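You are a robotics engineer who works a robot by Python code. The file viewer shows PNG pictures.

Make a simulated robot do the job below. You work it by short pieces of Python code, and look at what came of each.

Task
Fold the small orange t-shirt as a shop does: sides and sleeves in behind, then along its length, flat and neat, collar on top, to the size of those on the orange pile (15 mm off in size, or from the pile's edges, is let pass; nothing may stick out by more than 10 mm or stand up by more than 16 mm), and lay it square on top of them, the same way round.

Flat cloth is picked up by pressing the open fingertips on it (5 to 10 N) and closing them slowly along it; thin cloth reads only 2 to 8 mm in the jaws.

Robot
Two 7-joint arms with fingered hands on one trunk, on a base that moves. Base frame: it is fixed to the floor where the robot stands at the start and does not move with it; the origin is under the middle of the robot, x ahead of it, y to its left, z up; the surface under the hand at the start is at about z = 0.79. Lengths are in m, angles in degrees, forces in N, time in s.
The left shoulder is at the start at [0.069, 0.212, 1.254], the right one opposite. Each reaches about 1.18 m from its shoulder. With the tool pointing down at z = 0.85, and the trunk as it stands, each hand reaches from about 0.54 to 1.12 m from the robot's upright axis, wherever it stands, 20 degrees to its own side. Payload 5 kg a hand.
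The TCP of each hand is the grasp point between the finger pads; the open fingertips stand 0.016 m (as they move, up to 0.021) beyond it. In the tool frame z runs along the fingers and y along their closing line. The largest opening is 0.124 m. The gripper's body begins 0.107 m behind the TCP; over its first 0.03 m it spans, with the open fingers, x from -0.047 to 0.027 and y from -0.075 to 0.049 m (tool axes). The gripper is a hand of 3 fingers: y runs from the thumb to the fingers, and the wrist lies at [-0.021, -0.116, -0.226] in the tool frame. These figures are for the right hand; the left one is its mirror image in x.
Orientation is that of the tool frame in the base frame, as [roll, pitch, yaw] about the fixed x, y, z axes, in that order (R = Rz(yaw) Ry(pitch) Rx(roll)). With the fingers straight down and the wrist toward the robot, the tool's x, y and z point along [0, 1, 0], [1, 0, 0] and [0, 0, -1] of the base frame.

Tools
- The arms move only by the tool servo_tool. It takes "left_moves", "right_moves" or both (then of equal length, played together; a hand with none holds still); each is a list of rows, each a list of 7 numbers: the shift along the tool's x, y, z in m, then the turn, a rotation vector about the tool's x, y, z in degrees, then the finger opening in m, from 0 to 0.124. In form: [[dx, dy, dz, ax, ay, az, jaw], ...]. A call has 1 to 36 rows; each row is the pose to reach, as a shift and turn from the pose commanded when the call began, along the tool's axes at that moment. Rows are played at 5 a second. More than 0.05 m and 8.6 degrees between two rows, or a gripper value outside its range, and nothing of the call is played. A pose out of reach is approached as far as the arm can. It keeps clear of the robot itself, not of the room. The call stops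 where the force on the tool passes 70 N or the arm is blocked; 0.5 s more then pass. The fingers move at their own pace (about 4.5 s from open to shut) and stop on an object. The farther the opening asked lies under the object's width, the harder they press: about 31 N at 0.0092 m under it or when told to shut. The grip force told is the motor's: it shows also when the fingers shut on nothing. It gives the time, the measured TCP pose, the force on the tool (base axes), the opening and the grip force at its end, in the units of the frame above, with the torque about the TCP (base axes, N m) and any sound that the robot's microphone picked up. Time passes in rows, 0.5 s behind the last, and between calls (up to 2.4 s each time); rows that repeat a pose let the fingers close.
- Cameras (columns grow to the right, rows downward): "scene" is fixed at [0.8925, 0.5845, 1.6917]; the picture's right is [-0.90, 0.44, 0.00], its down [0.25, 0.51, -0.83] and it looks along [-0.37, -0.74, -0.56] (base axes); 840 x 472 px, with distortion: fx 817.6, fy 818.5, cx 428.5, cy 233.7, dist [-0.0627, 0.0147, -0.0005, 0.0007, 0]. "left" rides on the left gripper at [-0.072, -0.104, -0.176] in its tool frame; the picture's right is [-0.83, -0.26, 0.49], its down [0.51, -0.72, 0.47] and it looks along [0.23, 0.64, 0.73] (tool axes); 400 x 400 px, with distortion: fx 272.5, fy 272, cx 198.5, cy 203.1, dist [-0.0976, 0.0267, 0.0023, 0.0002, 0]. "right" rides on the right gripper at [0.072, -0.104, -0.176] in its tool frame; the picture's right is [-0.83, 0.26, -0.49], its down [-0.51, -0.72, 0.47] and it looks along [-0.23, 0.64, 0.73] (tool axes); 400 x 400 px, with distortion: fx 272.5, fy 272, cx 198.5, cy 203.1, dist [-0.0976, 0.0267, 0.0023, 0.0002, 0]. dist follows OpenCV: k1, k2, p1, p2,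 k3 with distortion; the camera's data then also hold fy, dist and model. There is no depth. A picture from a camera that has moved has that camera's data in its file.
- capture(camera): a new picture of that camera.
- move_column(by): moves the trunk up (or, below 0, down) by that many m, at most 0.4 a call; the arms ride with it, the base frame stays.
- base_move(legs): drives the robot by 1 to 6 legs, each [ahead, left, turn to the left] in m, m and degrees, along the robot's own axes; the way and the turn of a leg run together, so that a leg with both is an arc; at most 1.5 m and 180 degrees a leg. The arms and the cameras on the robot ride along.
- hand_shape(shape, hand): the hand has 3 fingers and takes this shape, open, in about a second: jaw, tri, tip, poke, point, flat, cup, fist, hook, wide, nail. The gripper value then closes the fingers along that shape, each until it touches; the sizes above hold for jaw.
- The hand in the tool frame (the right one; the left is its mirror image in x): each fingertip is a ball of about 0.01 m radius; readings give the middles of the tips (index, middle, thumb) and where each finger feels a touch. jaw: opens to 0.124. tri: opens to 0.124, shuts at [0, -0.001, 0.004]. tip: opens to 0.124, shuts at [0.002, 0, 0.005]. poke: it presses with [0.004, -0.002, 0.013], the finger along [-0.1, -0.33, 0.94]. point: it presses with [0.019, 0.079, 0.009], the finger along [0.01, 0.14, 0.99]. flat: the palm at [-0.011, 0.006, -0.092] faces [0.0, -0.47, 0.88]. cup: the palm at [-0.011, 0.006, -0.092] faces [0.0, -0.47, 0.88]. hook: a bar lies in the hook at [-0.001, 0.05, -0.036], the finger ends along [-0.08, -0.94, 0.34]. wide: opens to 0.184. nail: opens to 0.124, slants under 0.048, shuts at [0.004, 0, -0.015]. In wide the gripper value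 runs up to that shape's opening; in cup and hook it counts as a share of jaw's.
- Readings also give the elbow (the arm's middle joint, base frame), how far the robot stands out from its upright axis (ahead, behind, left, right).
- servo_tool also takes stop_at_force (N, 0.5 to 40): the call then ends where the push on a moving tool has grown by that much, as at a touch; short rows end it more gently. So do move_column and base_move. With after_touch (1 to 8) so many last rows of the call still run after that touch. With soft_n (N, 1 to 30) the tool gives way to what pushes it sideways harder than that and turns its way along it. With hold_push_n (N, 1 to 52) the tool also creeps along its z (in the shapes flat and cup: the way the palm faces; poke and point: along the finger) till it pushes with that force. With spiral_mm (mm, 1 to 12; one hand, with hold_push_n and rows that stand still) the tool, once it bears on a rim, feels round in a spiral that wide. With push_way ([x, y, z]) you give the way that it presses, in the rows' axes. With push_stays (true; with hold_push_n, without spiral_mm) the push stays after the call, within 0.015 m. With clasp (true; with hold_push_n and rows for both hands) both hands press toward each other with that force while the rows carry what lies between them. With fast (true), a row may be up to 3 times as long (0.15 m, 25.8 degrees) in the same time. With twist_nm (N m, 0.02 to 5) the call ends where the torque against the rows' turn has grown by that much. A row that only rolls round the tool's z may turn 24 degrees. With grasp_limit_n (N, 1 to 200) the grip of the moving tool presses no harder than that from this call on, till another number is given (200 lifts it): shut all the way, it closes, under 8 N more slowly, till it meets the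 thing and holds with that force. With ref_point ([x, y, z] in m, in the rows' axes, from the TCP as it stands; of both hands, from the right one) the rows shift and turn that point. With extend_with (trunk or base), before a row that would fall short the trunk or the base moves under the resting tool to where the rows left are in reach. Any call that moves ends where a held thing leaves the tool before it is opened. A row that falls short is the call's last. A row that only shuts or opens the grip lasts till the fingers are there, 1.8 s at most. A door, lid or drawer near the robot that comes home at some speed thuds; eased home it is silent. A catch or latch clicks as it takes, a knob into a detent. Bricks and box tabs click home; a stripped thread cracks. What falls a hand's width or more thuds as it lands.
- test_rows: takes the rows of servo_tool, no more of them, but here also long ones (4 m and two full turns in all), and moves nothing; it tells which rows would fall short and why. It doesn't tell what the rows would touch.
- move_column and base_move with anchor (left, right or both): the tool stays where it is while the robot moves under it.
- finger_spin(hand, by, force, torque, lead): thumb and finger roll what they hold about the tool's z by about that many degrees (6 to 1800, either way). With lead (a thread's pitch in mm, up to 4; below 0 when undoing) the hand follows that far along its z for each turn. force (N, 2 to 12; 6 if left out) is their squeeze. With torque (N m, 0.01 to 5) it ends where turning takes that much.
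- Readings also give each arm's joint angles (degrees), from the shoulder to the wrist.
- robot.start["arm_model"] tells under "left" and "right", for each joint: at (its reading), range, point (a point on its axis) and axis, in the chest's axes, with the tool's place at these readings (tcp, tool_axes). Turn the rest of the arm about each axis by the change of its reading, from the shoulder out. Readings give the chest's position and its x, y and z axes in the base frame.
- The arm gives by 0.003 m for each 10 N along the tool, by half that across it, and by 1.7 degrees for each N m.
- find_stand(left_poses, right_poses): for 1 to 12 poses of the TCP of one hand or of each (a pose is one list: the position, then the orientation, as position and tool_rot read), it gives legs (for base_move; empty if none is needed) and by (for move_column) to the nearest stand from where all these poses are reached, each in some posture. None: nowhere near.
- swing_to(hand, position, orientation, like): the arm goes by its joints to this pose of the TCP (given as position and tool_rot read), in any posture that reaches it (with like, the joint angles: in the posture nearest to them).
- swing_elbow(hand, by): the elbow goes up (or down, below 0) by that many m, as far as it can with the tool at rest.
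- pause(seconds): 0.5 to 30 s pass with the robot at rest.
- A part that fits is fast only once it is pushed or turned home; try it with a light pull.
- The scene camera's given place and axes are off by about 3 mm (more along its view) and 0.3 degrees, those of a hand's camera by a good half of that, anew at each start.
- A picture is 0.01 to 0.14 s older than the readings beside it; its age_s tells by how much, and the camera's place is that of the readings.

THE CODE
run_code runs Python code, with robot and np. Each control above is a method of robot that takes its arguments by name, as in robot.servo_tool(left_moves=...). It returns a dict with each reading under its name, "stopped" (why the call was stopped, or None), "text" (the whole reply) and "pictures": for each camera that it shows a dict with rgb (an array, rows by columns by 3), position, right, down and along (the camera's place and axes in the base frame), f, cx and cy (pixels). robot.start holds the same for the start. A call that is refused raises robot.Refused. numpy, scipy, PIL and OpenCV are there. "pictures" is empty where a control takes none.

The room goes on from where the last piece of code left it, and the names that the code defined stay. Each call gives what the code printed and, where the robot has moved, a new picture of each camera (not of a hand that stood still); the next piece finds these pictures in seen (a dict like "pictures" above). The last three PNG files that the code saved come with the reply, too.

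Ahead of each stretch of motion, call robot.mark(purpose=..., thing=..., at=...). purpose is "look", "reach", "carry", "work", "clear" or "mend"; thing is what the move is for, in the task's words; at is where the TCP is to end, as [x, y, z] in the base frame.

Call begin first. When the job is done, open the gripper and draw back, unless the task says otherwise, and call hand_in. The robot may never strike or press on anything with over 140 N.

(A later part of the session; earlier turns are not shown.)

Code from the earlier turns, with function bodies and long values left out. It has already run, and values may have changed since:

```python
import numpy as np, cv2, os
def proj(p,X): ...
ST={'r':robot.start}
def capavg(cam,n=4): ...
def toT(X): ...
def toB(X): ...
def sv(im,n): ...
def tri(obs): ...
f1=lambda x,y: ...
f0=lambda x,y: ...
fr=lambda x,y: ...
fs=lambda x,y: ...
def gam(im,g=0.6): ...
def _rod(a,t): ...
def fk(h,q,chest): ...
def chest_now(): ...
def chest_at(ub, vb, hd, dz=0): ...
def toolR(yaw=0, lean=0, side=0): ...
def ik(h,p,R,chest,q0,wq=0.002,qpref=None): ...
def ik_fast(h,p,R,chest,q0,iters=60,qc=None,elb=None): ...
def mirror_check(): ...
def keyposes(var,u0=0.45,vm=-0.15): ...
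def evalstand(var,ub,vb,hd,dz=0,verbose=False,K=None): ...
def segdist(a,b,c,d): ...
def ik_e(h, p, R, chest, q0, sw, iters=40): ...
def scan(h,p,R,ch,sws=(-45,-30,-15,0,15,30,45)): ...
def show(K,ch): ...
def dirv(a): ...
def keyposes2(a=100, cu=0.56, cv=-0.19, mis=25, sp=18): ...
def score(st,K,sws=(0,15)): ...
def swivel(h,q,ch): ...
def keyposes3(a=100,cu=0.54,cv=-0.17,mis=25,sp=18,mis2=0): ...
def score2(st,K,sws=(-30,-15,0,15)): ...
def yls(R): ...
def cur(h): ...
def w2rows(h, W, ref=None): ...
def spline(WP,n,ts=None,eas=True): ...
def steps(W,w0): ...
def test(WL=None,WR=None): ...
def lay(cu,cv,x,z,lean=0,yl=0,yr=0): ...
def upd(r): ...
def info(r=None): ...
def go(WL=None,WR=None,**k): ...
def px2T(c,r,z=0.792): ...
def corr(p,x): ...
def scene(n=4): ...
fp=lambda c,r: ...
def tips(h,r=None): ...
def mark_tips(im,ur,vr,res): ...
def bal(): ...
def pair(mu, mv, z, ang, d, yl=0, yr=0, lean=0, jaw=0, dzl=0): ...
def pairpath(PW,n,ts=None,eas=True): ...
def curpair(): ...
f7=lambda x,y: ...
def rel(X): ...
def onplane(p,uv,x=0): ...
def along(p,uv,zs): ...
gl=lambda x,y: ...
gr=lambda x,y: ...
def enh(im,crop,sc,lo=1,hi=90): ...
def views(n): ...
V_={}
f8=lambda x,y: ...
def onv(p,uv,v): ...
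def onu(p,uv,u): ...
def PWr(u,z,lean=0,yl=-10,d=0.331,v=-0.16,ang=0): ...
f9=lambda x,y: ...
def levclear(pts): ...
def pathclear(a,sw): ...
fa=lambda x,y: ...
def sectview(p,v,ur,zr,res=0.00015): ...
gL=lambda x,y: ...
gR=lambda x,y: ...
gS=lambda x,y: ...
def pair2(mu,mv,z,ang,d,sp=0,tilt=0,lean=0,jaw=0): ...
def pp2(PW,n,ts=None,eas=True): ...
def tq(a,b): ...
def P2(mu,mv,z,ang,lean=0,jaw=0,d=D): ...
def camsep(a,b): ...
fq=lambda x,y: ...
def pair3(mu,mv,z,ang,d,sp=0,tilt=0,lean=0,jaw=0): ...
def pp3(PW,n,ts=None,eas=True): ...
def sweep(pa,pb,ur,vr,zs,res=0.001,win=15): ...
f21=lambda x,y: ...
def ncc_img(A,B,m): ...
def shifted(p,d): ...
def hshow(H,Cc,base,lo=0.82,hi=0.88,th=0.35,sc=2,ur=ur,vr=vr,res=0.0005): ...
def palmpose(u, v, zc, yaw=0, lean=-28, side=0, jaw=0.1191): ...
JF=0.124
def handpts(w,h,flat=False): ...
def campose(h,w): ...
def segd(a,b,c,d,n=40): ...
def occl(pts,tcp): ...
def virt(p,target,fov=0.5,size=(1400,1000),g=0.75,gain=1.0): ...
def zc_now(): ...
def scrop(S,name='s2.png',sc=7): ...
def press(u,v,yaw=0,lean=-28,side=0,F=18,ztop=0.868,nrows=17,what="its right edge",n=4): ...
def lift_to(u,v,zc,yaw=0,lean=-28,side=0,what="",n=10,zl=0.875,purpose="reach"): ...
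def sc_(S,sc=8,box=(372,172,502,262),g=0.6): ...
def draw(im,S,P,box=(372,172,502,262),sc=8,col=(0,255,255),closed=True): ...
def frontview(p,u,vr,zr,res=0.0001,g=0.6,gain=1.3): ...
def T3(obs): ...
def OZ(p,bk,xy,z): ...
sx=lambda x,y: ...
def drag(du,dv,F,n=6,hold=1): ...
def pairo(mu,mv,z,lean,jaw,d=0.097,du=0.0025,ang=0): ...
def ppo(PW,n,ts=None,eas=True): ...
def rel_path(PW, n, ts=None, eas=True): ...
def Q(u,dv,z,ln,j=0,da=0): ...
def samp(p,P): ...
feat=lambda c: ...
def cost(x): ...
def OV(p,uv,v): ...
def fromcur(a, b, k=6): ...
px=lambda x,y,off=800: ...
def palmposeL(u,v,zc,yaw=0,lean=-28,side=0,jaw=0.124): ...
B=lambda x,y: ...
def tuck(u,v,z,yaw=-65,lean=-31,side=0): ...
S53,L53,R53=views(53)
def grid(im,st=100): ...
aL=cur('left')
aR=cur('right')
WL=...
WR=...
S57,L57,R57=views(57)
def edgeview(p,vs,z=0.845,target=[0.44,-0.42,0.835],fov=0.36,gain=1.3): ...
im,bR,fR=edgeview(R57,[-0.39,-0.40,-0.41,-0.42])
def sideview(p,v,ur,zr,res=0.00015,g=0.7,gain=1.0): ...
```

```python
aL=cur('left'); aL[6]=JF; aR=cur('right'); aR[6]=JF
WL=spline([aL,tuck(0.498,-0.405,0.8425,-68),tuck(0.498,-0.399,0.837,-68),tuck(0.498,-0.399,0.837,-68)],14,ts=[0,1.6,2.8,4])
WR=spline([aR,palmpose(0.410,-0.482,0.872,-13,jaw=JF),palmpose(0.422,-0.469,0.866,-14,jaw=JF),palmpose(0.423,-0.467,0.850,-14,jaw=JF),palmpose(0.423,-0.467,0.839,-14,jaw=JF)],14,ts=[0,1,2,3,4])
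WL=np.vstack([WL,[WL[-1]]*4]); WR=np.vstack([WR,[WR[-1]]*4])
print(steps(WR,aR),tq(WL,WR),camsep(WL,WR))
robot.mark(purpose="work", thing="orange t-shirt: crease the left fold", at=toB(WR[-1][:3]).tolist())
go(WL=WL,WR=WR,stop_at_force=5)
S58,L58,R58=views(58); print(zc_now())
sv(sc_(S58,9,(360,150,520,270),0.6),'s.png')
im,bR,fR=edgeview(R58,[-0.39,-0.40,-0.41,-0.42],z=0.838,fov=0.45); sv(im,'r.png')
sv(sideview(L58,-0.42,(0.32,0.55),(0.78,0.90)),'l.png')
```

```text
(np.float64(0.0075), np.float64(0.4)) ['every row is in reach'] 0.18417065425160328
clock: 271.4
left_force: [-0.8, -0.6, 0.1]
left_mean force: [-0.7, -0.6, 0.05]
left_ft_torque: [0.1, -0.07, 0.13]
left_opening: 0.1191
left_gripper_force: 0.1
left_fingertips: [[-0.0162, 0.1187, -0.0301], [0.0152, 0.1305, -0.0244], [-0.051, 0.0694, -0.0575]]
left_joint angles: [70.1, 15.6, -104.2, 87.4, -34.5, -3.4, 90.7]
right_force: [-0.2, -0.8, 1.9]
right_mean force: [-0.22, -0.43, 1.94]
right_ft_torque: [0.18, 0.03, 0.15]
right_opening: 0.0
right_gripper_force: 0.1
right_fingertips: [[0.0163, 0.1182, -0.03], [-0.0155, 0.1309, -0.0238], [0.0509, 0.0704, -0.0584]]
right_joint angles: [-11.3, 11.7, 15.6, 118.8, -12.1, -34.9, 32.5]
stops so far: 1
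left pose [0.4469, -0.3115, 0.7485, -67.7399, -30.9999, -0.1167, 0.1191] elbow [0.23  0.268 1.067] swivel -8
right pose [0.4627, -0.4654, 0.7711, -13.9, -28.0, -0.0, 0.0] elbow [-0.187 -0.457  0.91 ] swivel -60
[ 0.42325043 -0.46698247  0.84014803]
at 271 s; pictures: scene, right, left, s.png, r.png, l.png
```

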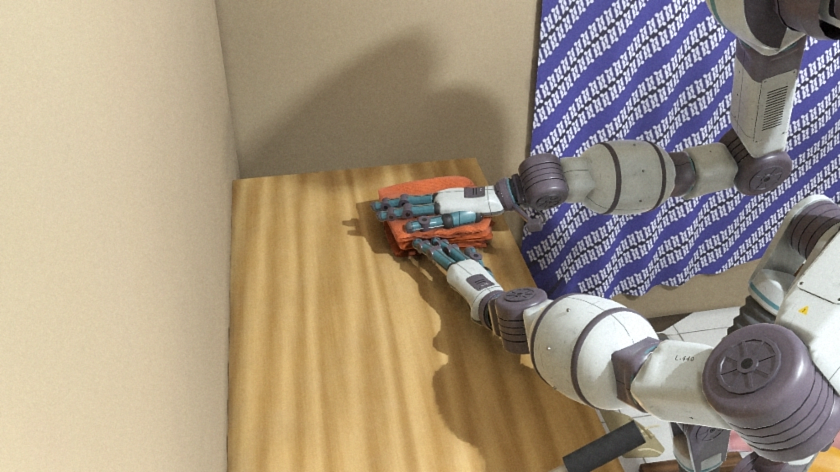

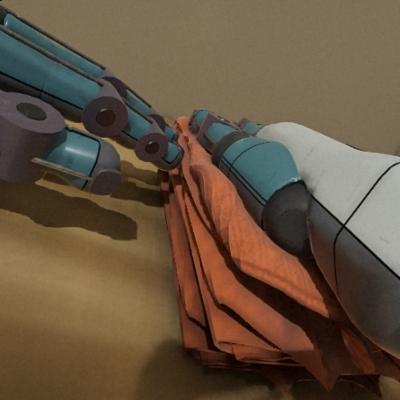

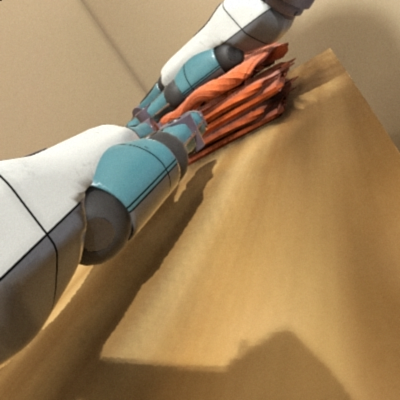

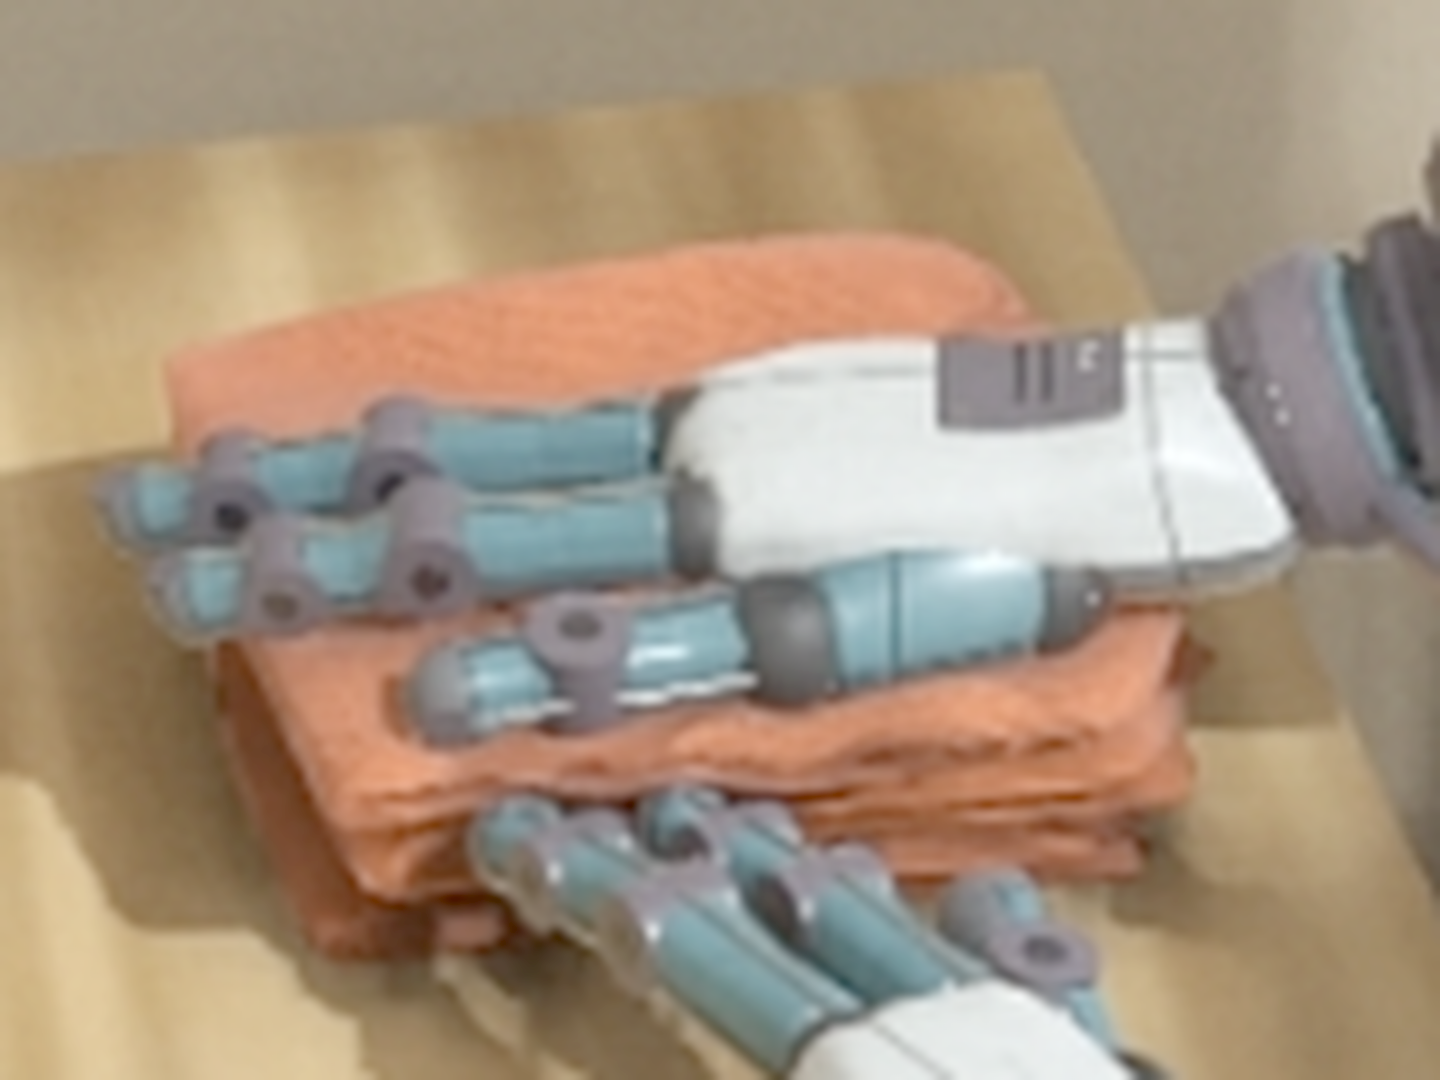

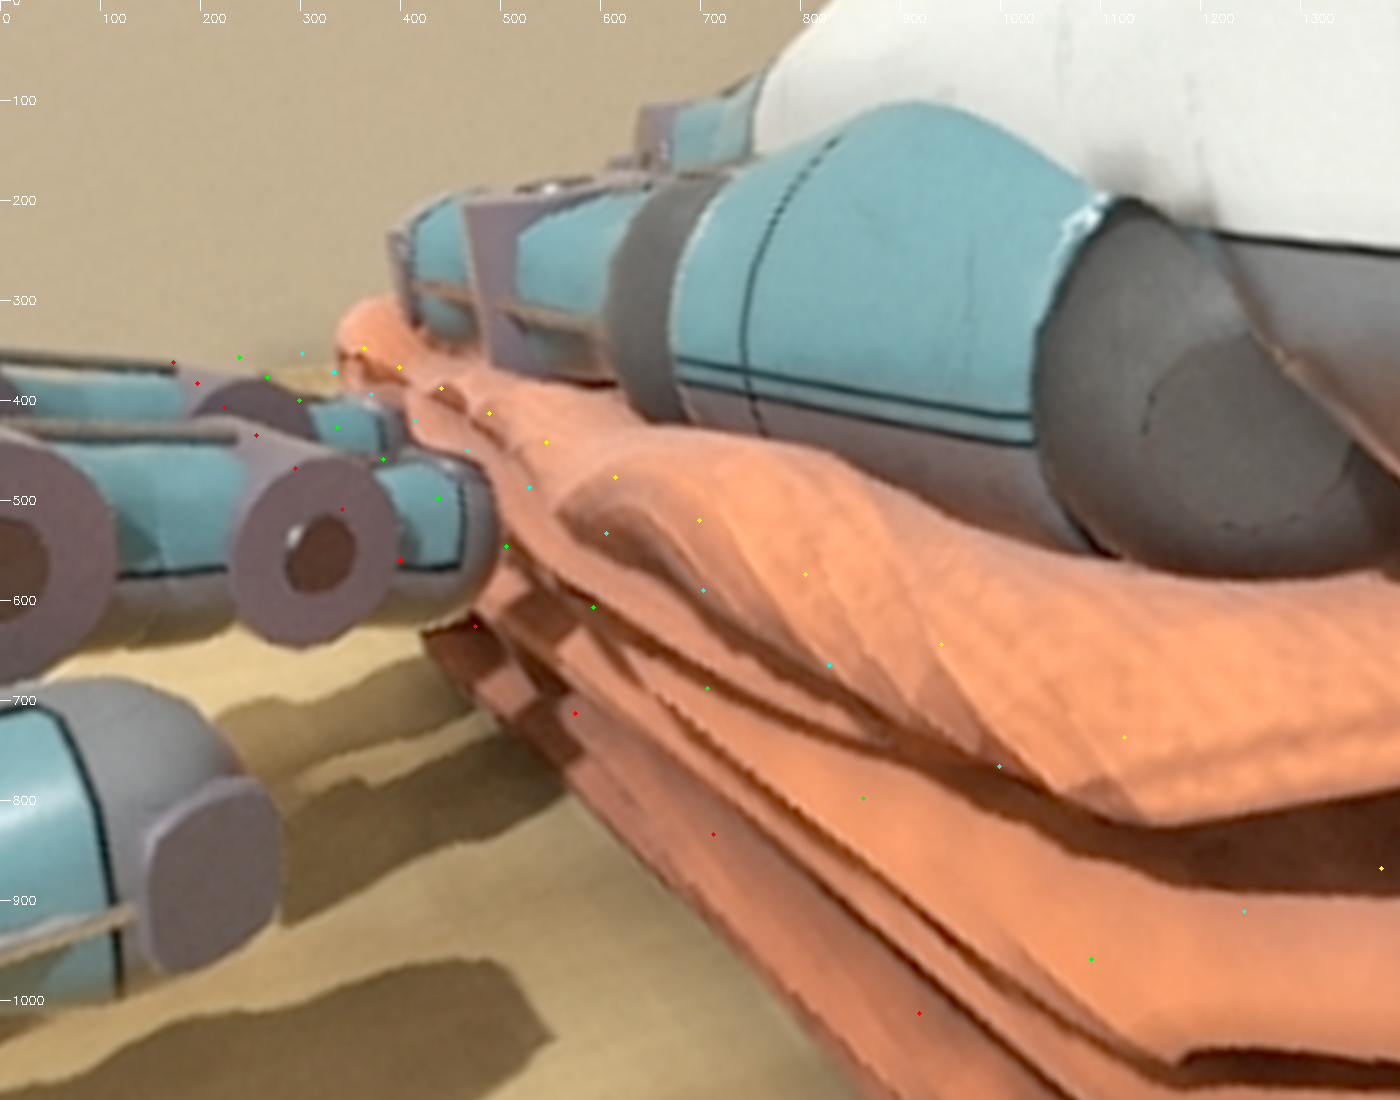

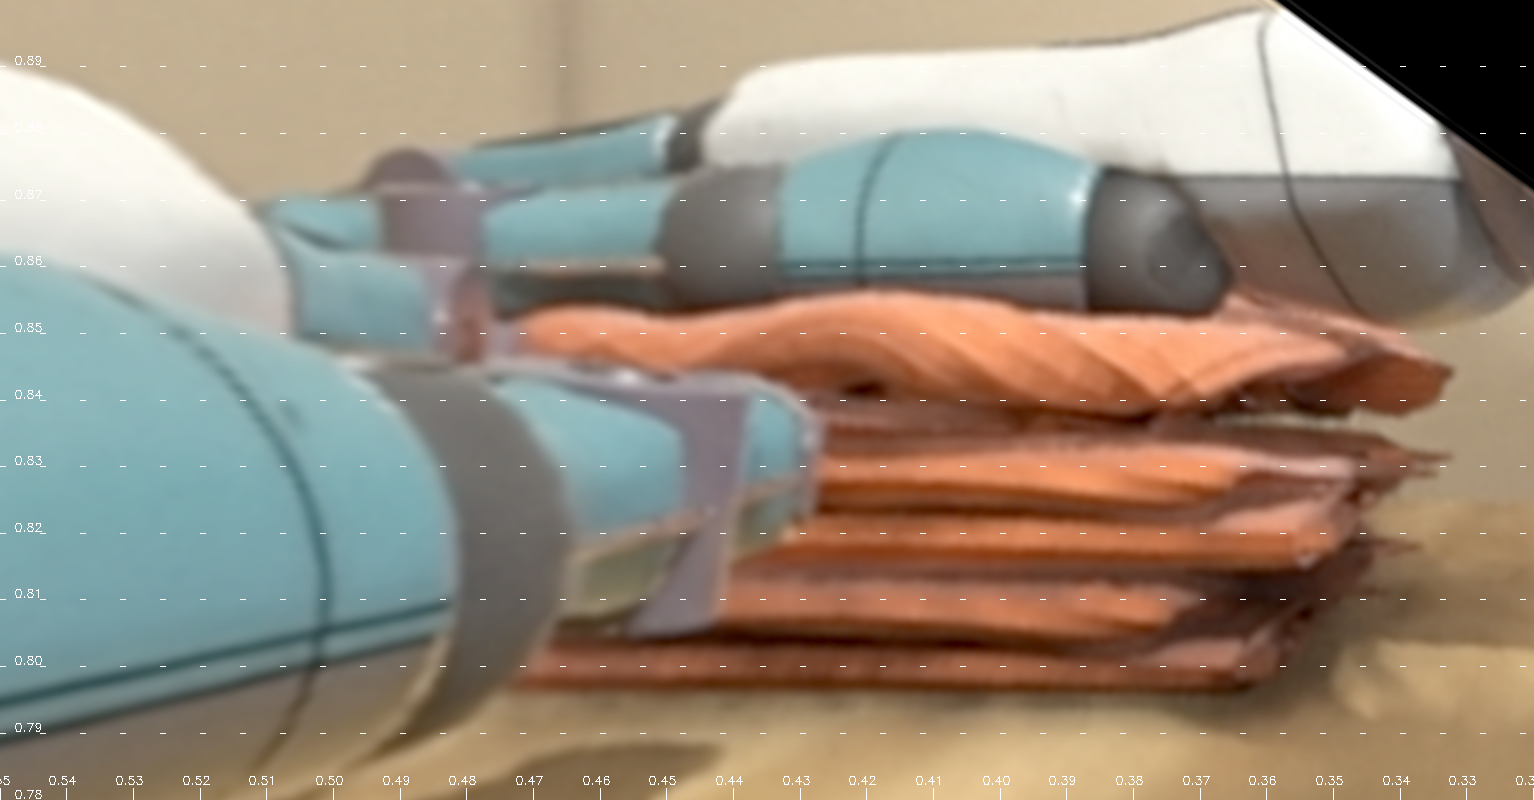

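```python
aL=cur('left'); aL[6]=JF; aR=cur('right'); aR[6]=JF
WL=spline([aL,tuck(0.497,-0.385,0.839,-68),tuck(0.490,-0.350,0.850,-72),tuck(0.485,-0.335,0.856,-75)],16,ts=[0,1,2.5,4])
WR=spline([aR,palmpose(0.423,-0.469,0.862,-14,jaw=JF),palmpose(0.418,-0.50,0.885,-13,jaw=JF),palmpose(0.405,-0.63,0.888,-11,jaw=JF),palmpose(0.398,-0.695,0.862,-10,jaw=JF)],16,ts=[0,0.9,1.7,3.3,4.5])
print(steps(WR,aR),tq(WL,WR),camsep(WL,WR),pathclear(WL,-8))
print(handpts(WR[-1],'right',True).round(3))
```

```text
(np.float64(0.032), np.float64(0.5)) ['every row is in reach'] 0.18668466753599516 ([56, 54, 50, 47], 40)
[[ 0.278 -0.59   0.9  ]
 [ 0.228 -0.675  0.938]
 [ 0.386 -0.682  0.89 ]
 [ 0.334 -0.672  0.884]
 [ 0.528 -0.691  0.871]
 [ 0.537 -0.724  0.872]
 [ 0.479 -0.642  0.875]]
at 271 s; pictures: scene
```

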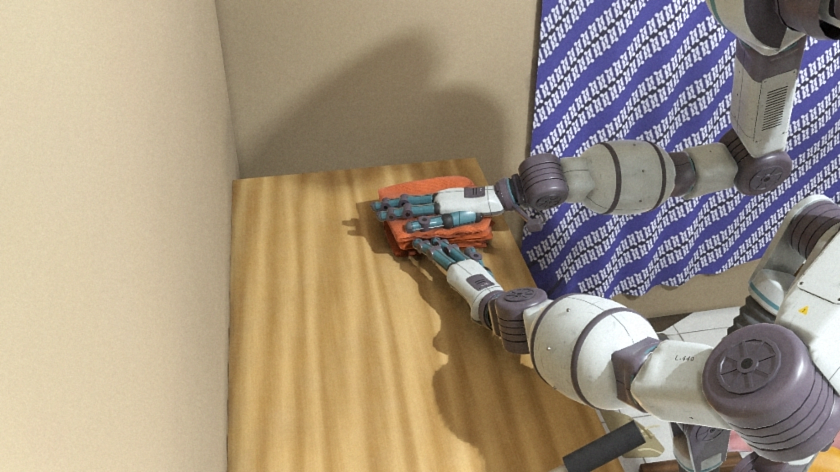

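```python
wall=[OZ(L53,lambda x,y:np.array([x,y],float),xy,0.0) for xy in [(272,292),(395,276)]]; print(wall)
if max(w[1] for w in wall)<-0.9:
    robot.mark(purpose="reach", thing="orange t-shirt: its right edge", at=toB(WR[-1][:3]).tolist())
    go(WL=WL,WR=WR)
    S59,L59,R59=views(59); print(zc_now())
    sv(sc_(S59,9,(360,150,520,270),0.6),'s.png')
    im,bR,fR=edgeview(R59,[-0.57,-0.58,-0.59,-0.60],z=0.838,fov=0.45,target=[0.43,-0.58,0.835]); sv(im,'r.png')
    sv(sideview(L59,-0.42,(0.32,0.55),(0.78,0.90)),'l.png')
```

```text
[array([ 0.8434, -1.0398,  0.    ]), array([ 0.3451, -1.0338,  0.    ])]
clock: 275.0
left_force: [-0.6, -0.6, 0.1]
left_ft_torque: [0.09, -0.05, 0.09]
left_opening: 0.1191
left_gripper_force: 0.1
left_fingertips: [[-0.0162, 0.1187, -0.0301], [0.0152, 0.1305, -0.0244], [-0.051, 0.0694, -0.0575]]
left_joint angles: [71.2, 22.6, -101.2, 89.5, -34.9, 9.1, 87.7]
right_force: [-0.1, -0.7, -0.6]
right_ft_torque: [0.07, -0.06, 0.12]
right_opening: 0.0
right_gripper_force: 0.1
right_fingertips: [[0.0163, 0.1182, -0.03], [-0.0155, 0.1309, -0.0238], [0.0519, 0.0688, -0.0584]]
right_joint angles: [-26.9, 35.4, 28.9, 107.4, 13.9, -17.6, 34.5]
stops so far: 1
left pose [0.4463, -0.243, 0.7676, -74.9202, -30.9998, 0.2333, 0.1191] elbow [0.213 0.322 1.086] swivel -5
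right pose [0.4373, -0.691, 0.7929, -10.0, -28.1, 0.0, 0.0] elbow [-0.201 -0.65   1.04 ] swivel -19
[ 0.39797231 -0.69527216  0.86188174]
at 275 s; pictures: scene, right, left, s.png, r.png, l.png
```

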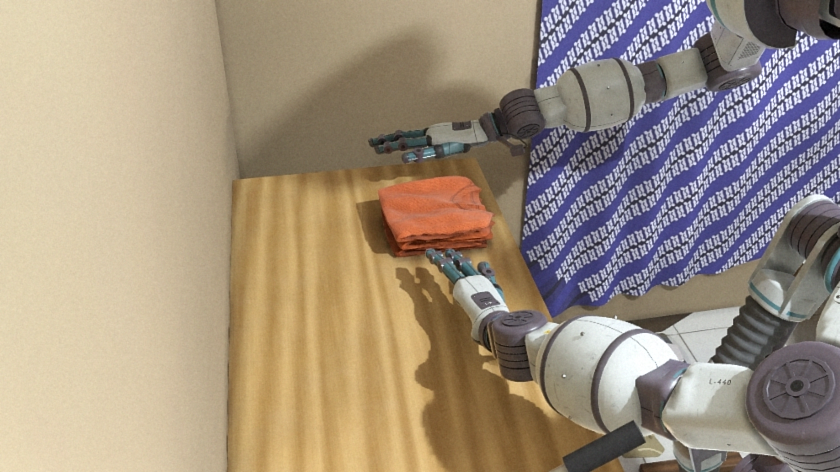

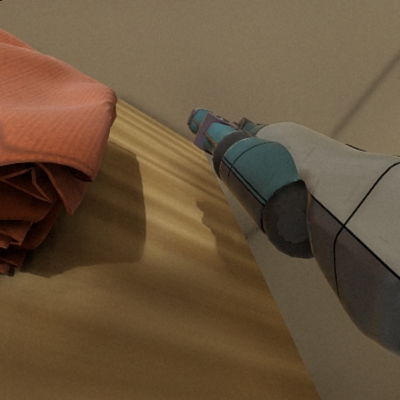

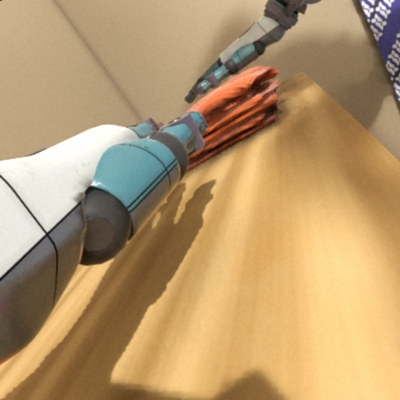

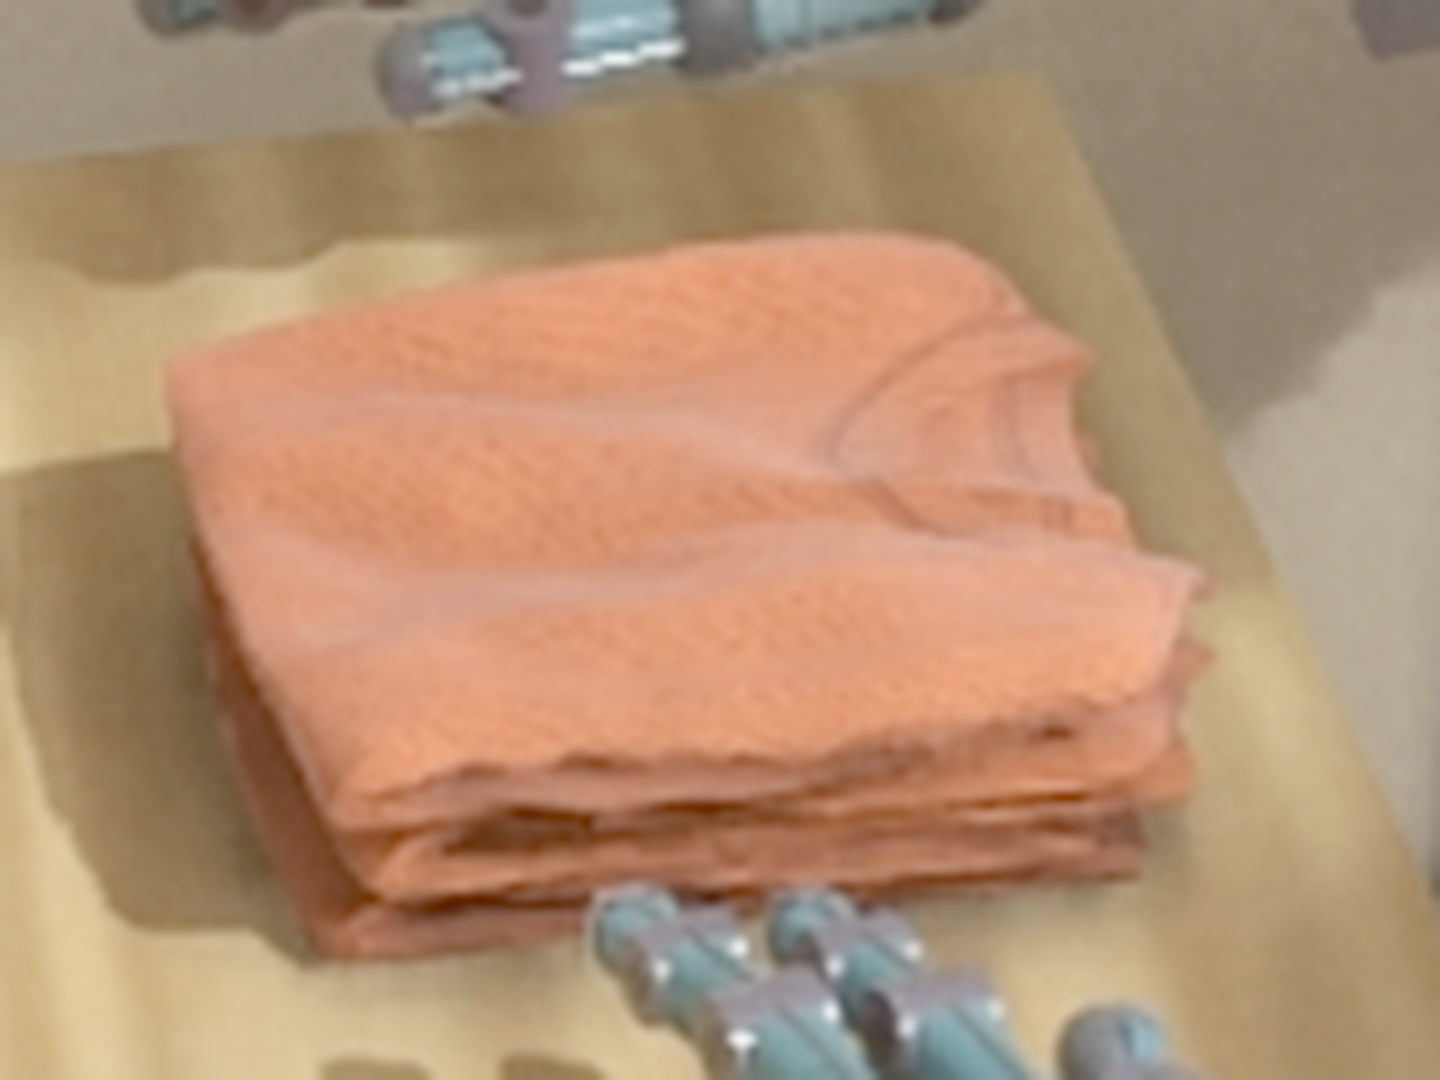

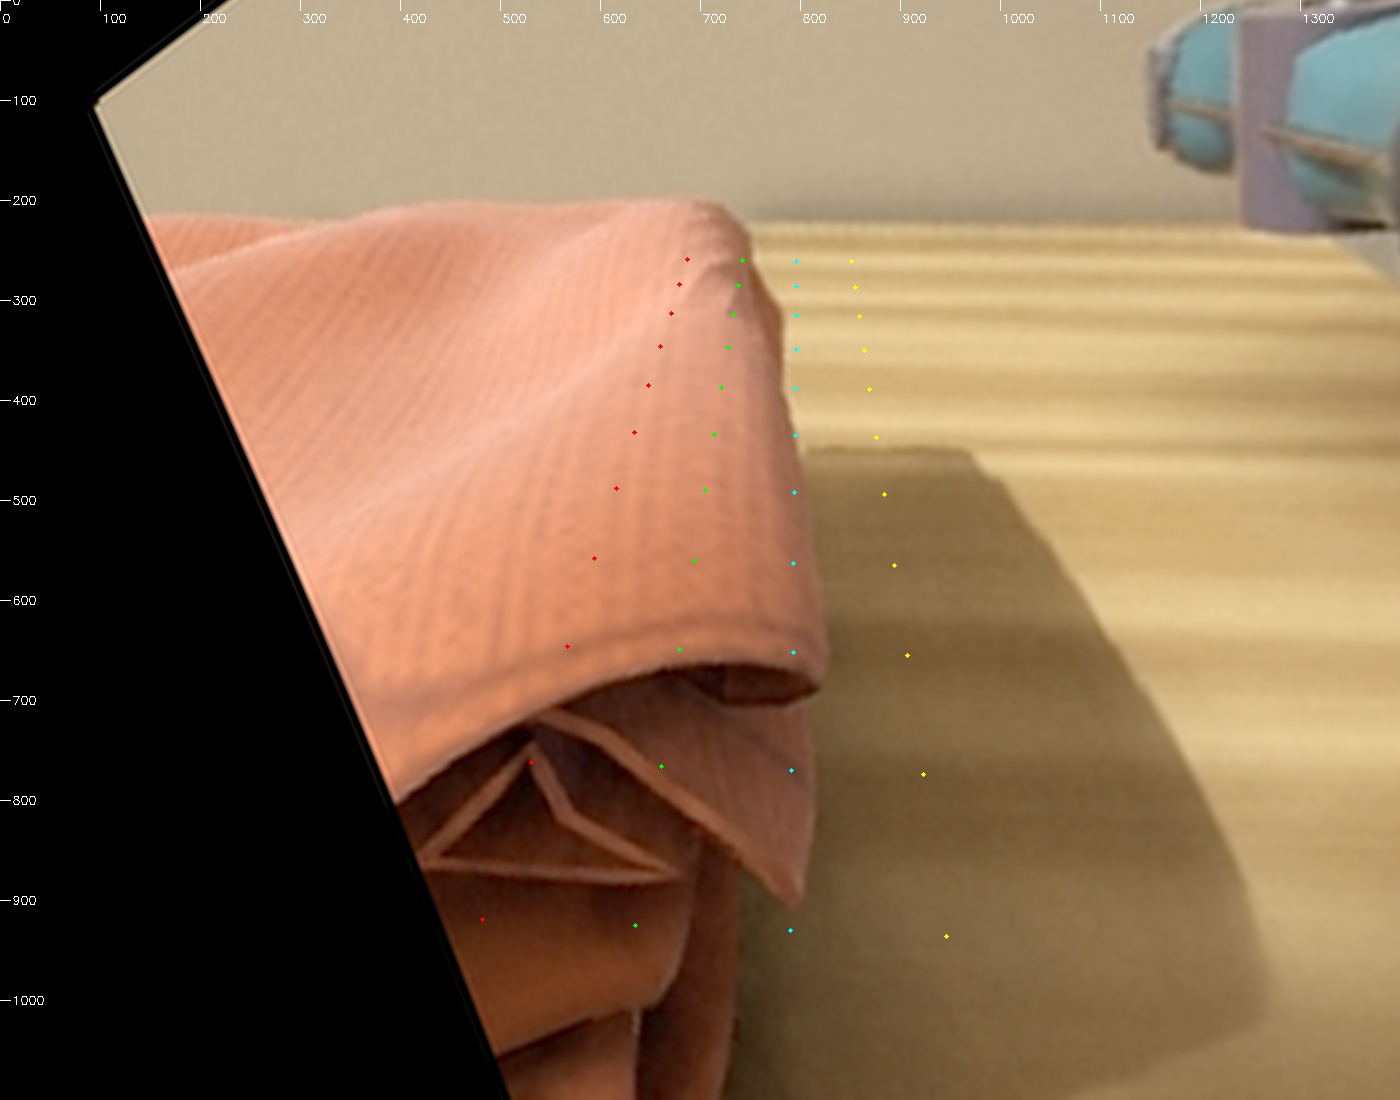

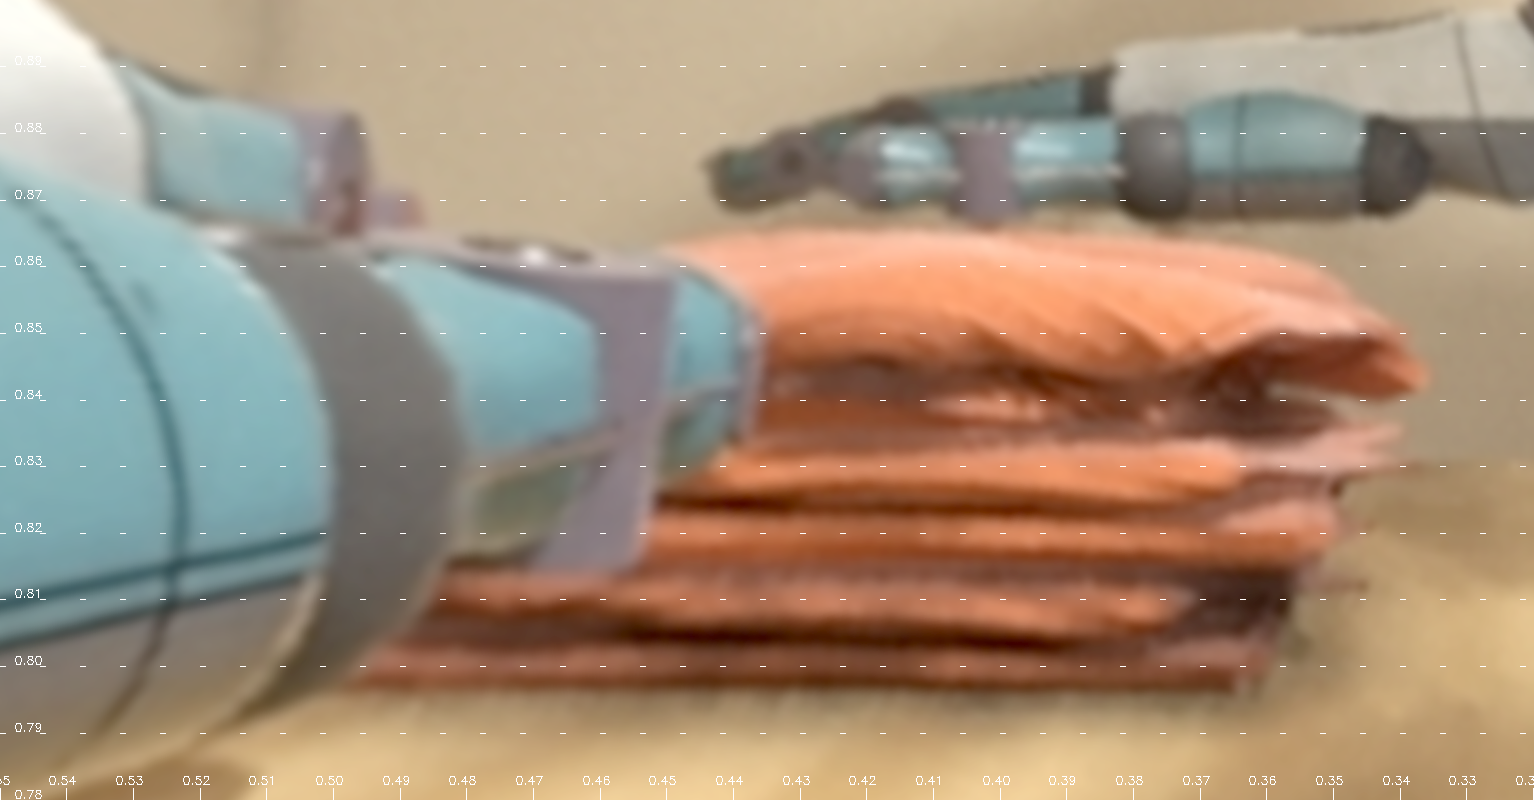

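```python
imS,bS,fS=virt(S59,[0.45,-0.49,0.84],fov=0.082,size=(1400,1000),g=0.6)
im=grid(imS)
# outline of the pile's box at z=0.848
for P,c in [([[0.346,-0.411],[0.542,-0.411],[0.542,-0.585],[0.346,-0.585],[0.346,-0.411]],(0,255,0))]:
    Q=fS([[u,v,0.848] for u,v in P]).astype(int)
    for a,b in zip(Q[:-1],Q[1:]): cv2.line(im,tuple(a),tuple(b),c,1)
sv(im,'s.png')
sv(frontview(R59,0.385,(-0.63,-0.53),(0.79,0.89),res=0.0001,g=0.7,gain=1.6),'f.png')
```

```text
at 275 s; pictures: s.png, f.png
```

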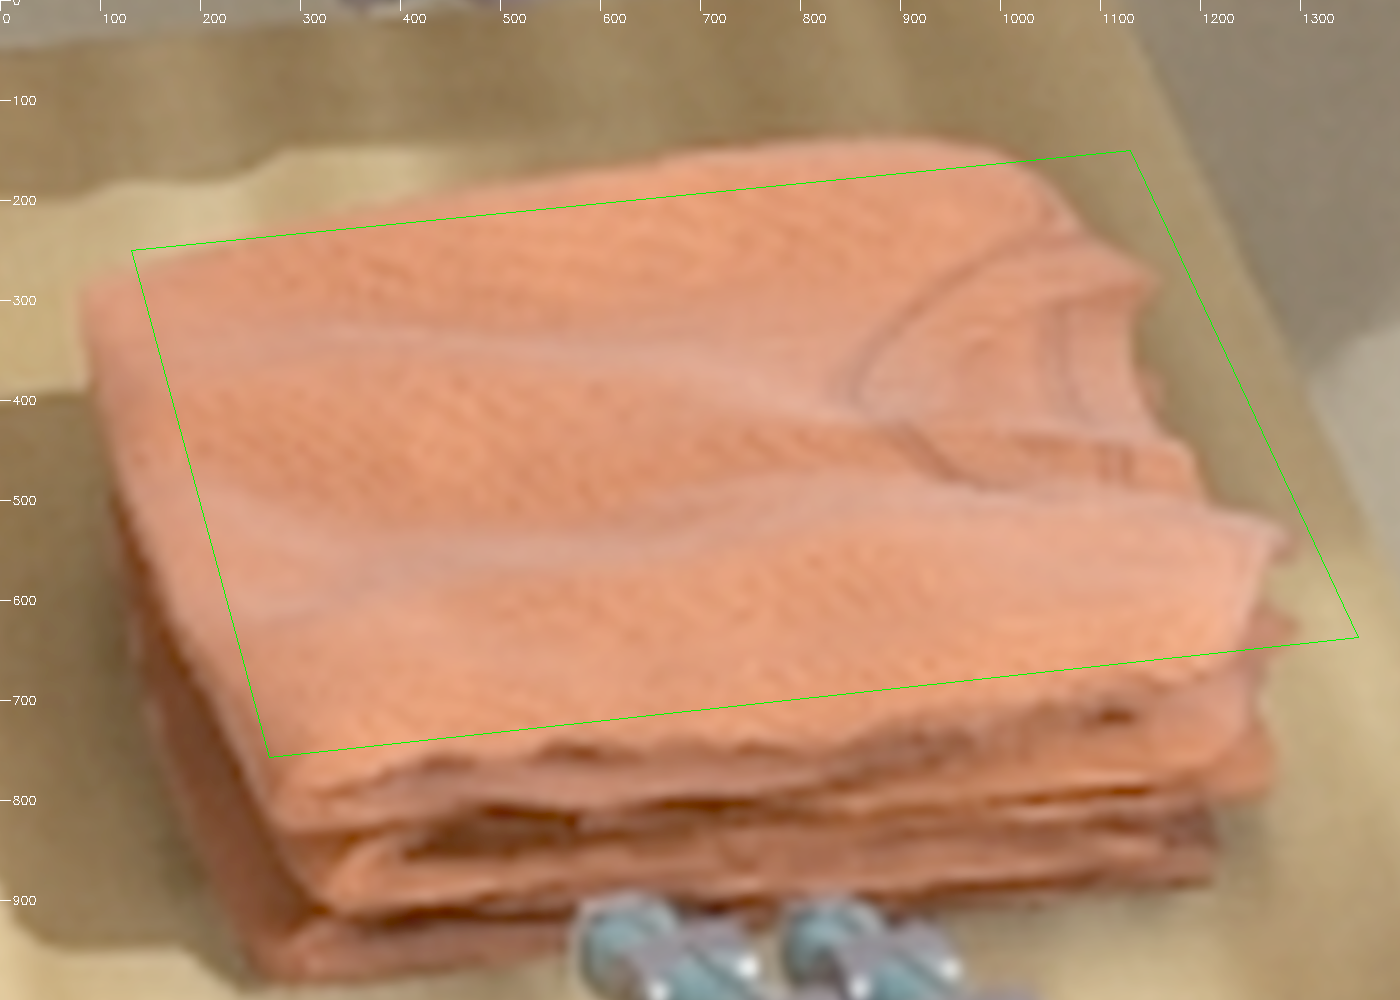

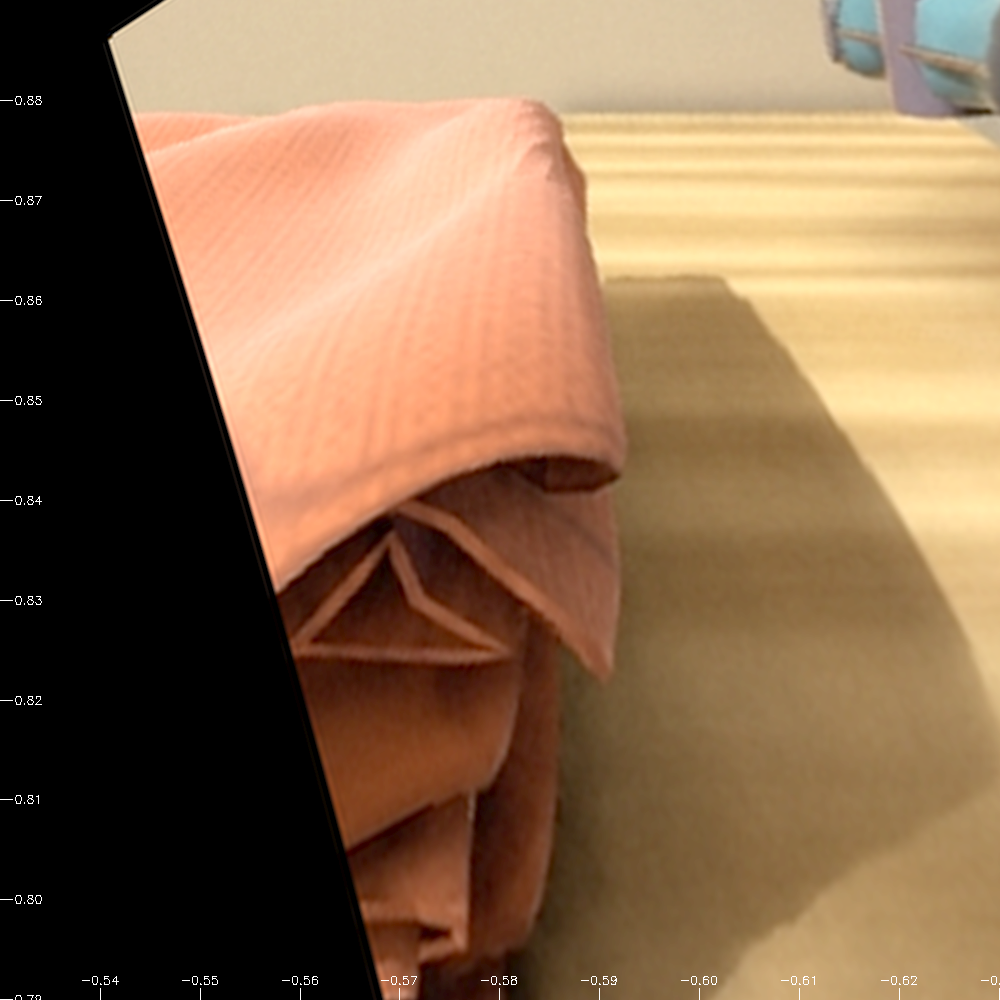

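```python
for nm,xy,z in [('collar bottom',(852,392),0.846),('R tip',(1155,285),0.843),('L tip',(1288,538),0.841),('pile L tip',(1297,625),0.828),('far R',(82,300),0.845),('far mid',(125,520),0.843),('far L',(275,815),0.838),('lower L edge',(600,808),0.834),('top L edge',(650,745),0.846),('top L edge2',(850,728),0.846)]:
    print(nm,OZ(S59,bS,xy,z))
for side in (-6,6):
    w=palmpose(0.43,-0.57,0.842,-14,-28,side,jaw=JF); print(side,toT(toB(w[:3])+toolR(*w[3:6]).apply(ST['r']['right_fingertips'])).round(4).tolist())
```

```text
collar bottom [ 0.4167 -0.5121  0.846 ]
R tip [ 0.351  -0.5432  0.843 ]
L tip [ 0.3472 -0.4555  0.841 ]
pile L tip [ 0.3474 -0.4462  0.828 ]
far R [ 0.5532 -0.5739  0.845 ]
far mid [ 0.5553 -0.4993  0.843 ]
far L [ 0.5416 -0.4081  0.838 ]
lower L edge [ 0.4845 -0.4049  0.834 ]
top L edge [ 0.4755 -0.4052  0.846 ]
top L edge2 [ 0.44   -0.4036  0.846 ]
-6 [[0.5609, -0.5799, 0.8526], [0.5653, -0.6143, 0.8561], [0.5167, -0.5293, 0.8511]]
6 [[0.5608, -0.5694, 0.8577], [0.5685, -0.6032, 0.8553], [0.5117, -0.5237, 0.8627]]
at 275 s; pictures: none, as the robot has not moved
```

```python
def rect(p,z,ur=(0.32,0.58),vr=(-0.62,-0.38),res=0.00025,g=0.6,gain=1.0):
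    us=np.arange(ur[1],ur[0],-res); vs=np.arange(vr[1],vr[0],-res)
    Vv,U=np.meshgrid(vs,us)
    uv=proj(p,toB(np.stack([U.ravel(),Vv.ravel(),np.full(U.size,z)],1))).astype(np.float32)
    im=cv2.remap(p['rgb'],uv[:,0].reshape(U.shape),uv[:,1].reshape(U.shape),cv2.INTER_LANCZOS4)
    im=gam(np.clip(im*gain,0,255),g)
    for u in np.arange(np.ceil(ur[0]*100),ur[1]*100)/100:
        r_=int(round((ur[1]-u)/res)); cv2.putText(im,'%.2f'%u,(2,r_+4),0,0.38,(255,255,255),1)
        for v in np.arange(np.ceil(vr[0]*100),vr[1]*100)/100:
            c=int(round((vr[1]-v)/res)); cv2.circle(im,(c,r_),1,(255,255,255),-1)
    for v in np.arange(np.ceil(vr[0]*50),vr[1]*50)/50:
        cv2.putText(im,'%.2f'%v,(int((vr[1]-v)/res)-20,im.shape[0]-4),0,0.38,(255,255,255),1)
    return im
S59b=scene(12)
sv(np.hstack([rect(S59b,0.843,res=0.0003),rect(S59b,0.797,res=0.0003)]),'s.png')
print([k for k in V_])
```

```text
[8, 9, 10, 11, 12, 13, 14, 15, 16, 17, 18, 19, 20, 21, 22, 6, 7, 41, 42, 43, 44, 45, 46, 47, 48, 49, 50, 51, 52, 53, 54, 55, 56, 57, 58, 59]
at 275 s; pictures: s.png
```

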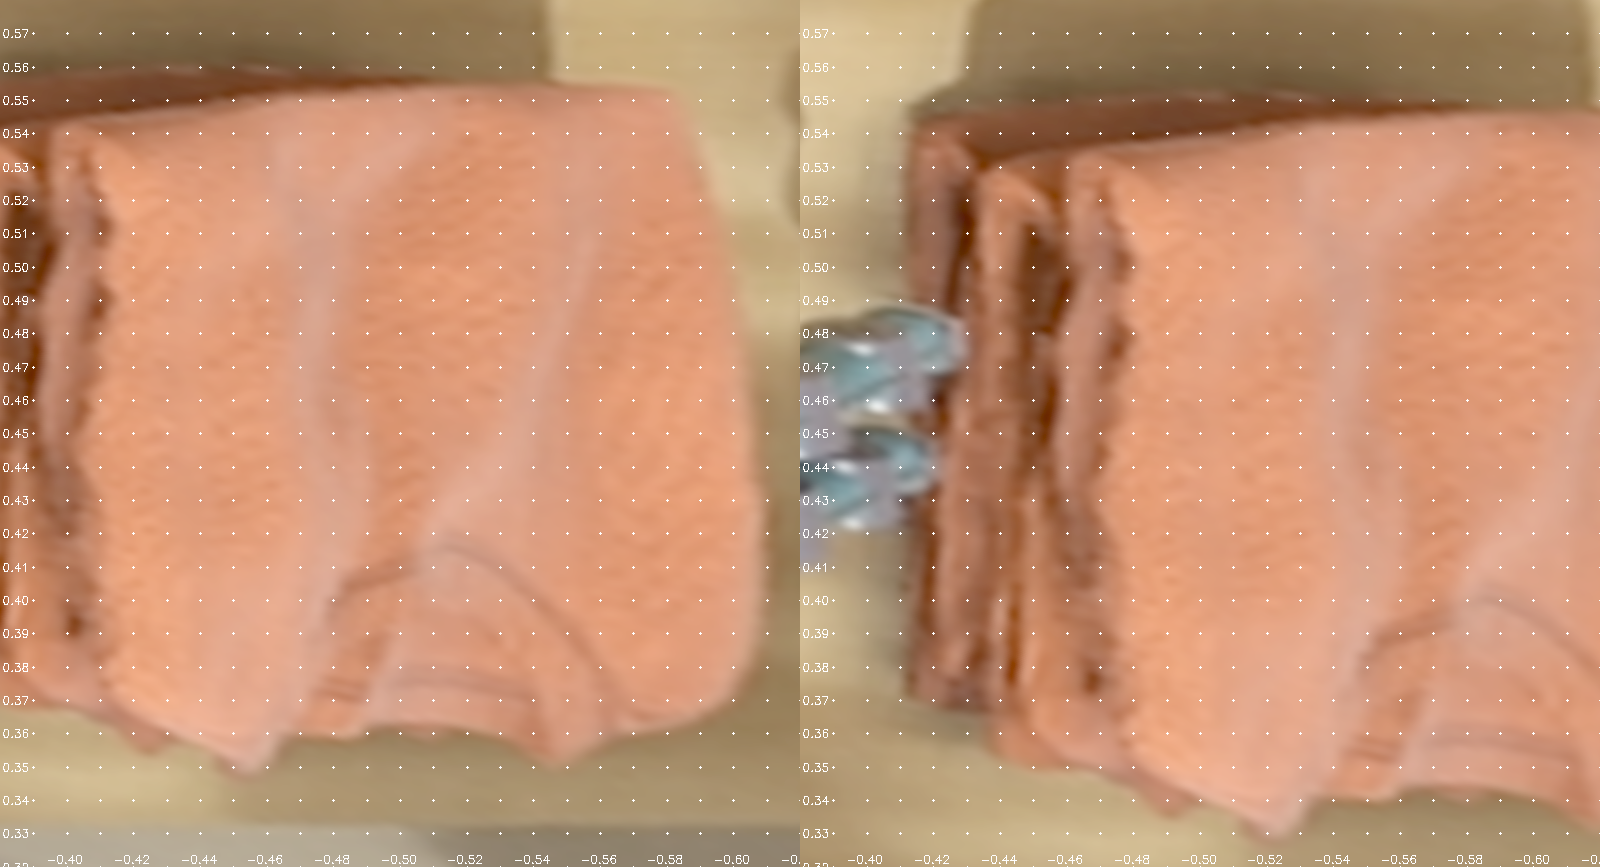

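```python
from scipy.optimize import least_squares
FT=np.array(ST['r']['right_fingertips'])
def tipsW(w,F=None): return toT(toB(w[:3])+toolR(*w[3:6]).apply(FT if F is None else F))
def rake(u,v,z,yaw,lean,side):
    R=toolR(yaw,lean,side); return np.r_[toT(toB([u,v,z])-R.apply(FT[:2].mean(0))),yaw,lean,side,JF]
for lean in (25,35,45):
    f=lambda x:(lambda T:[T[0,0]-T[1,0],T[0,2]-T[1,2]])(tipsW(rake(0.55,-0.53,0.838,x[0],lean,x[1])))
    x=least_squares(f,[0,0]).x
    w=rake(0.55,-0.53,0.838,x[0],lean,x[1]); print(lean,x.round(1),tipsW(w).round(3).tolist(),handpts(w,'right',True)[:2].round(3).tolist())
    aR=cur('right'); aR[6]=JF
    W=spline([aR,rake(0.55,-0.66,0.895,(x[0]-10)/2,0,x[1]/2),rake(0.575,-0.55,0.885,x[0],lean-5,x[1]),rake(0.575,-0.53,0.845,x[0],lean,x[1]),w],24,ts=[0,2,4,5,6])
    print(steps(W,aR)); test(WR=W)
```

```text
25 [-23.7 -21.6] [[0.55, -0.513, 0.838], [0.55, -0.547, 0.838], [0.532, -0.457, 0.871]] [[0.453, -0.355, 1.036], [0.447, -0.426, 1.115]]
(np.float64(0.0245), np.float64(4.3))
every row is in reach
right fingertips at the last pose, as now bent (base frame): [[0.392, -0.642, 0.837], [0.383, -0.675, 0.837], [0.389, -0.583, 0.87]]
35 [-26.5 -27. ] [[0.55, -0.513, 0.838], [0.55, -0.547, 0.838], [0.538, -0.457, 0.874]] [[0.493, -0.355, 1.051], [0.501, -0.426, 1.129]]
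(np.float64(0.0263), np.float64(6.2))
every row is in reach
right fingertips at the last pose, as now bent (base frame): [[0.392, -0.642, 0.838], [0.383, -0.675, 0.837], [0.395, -0.585, 0.873]]
45 [-31.1 -34.1] [[0.55, -0.513, 0.838], [0.55, -0.547, 0.838], [0.546, -0.457, 0.875]] [[0.536, -0.355, 1.059], [0.56, -0.426, 1.133]]
(np.float64(0.0289), np.float64(8.3))
every row is in reach
right fingertips at the last pose, as now bent (base frame): [[0.392, -0.642, 0.838], [0.383, -0.675, 0.837], [0.403, -0.587, 0.874]]
at 275 s; pictures: scene
```

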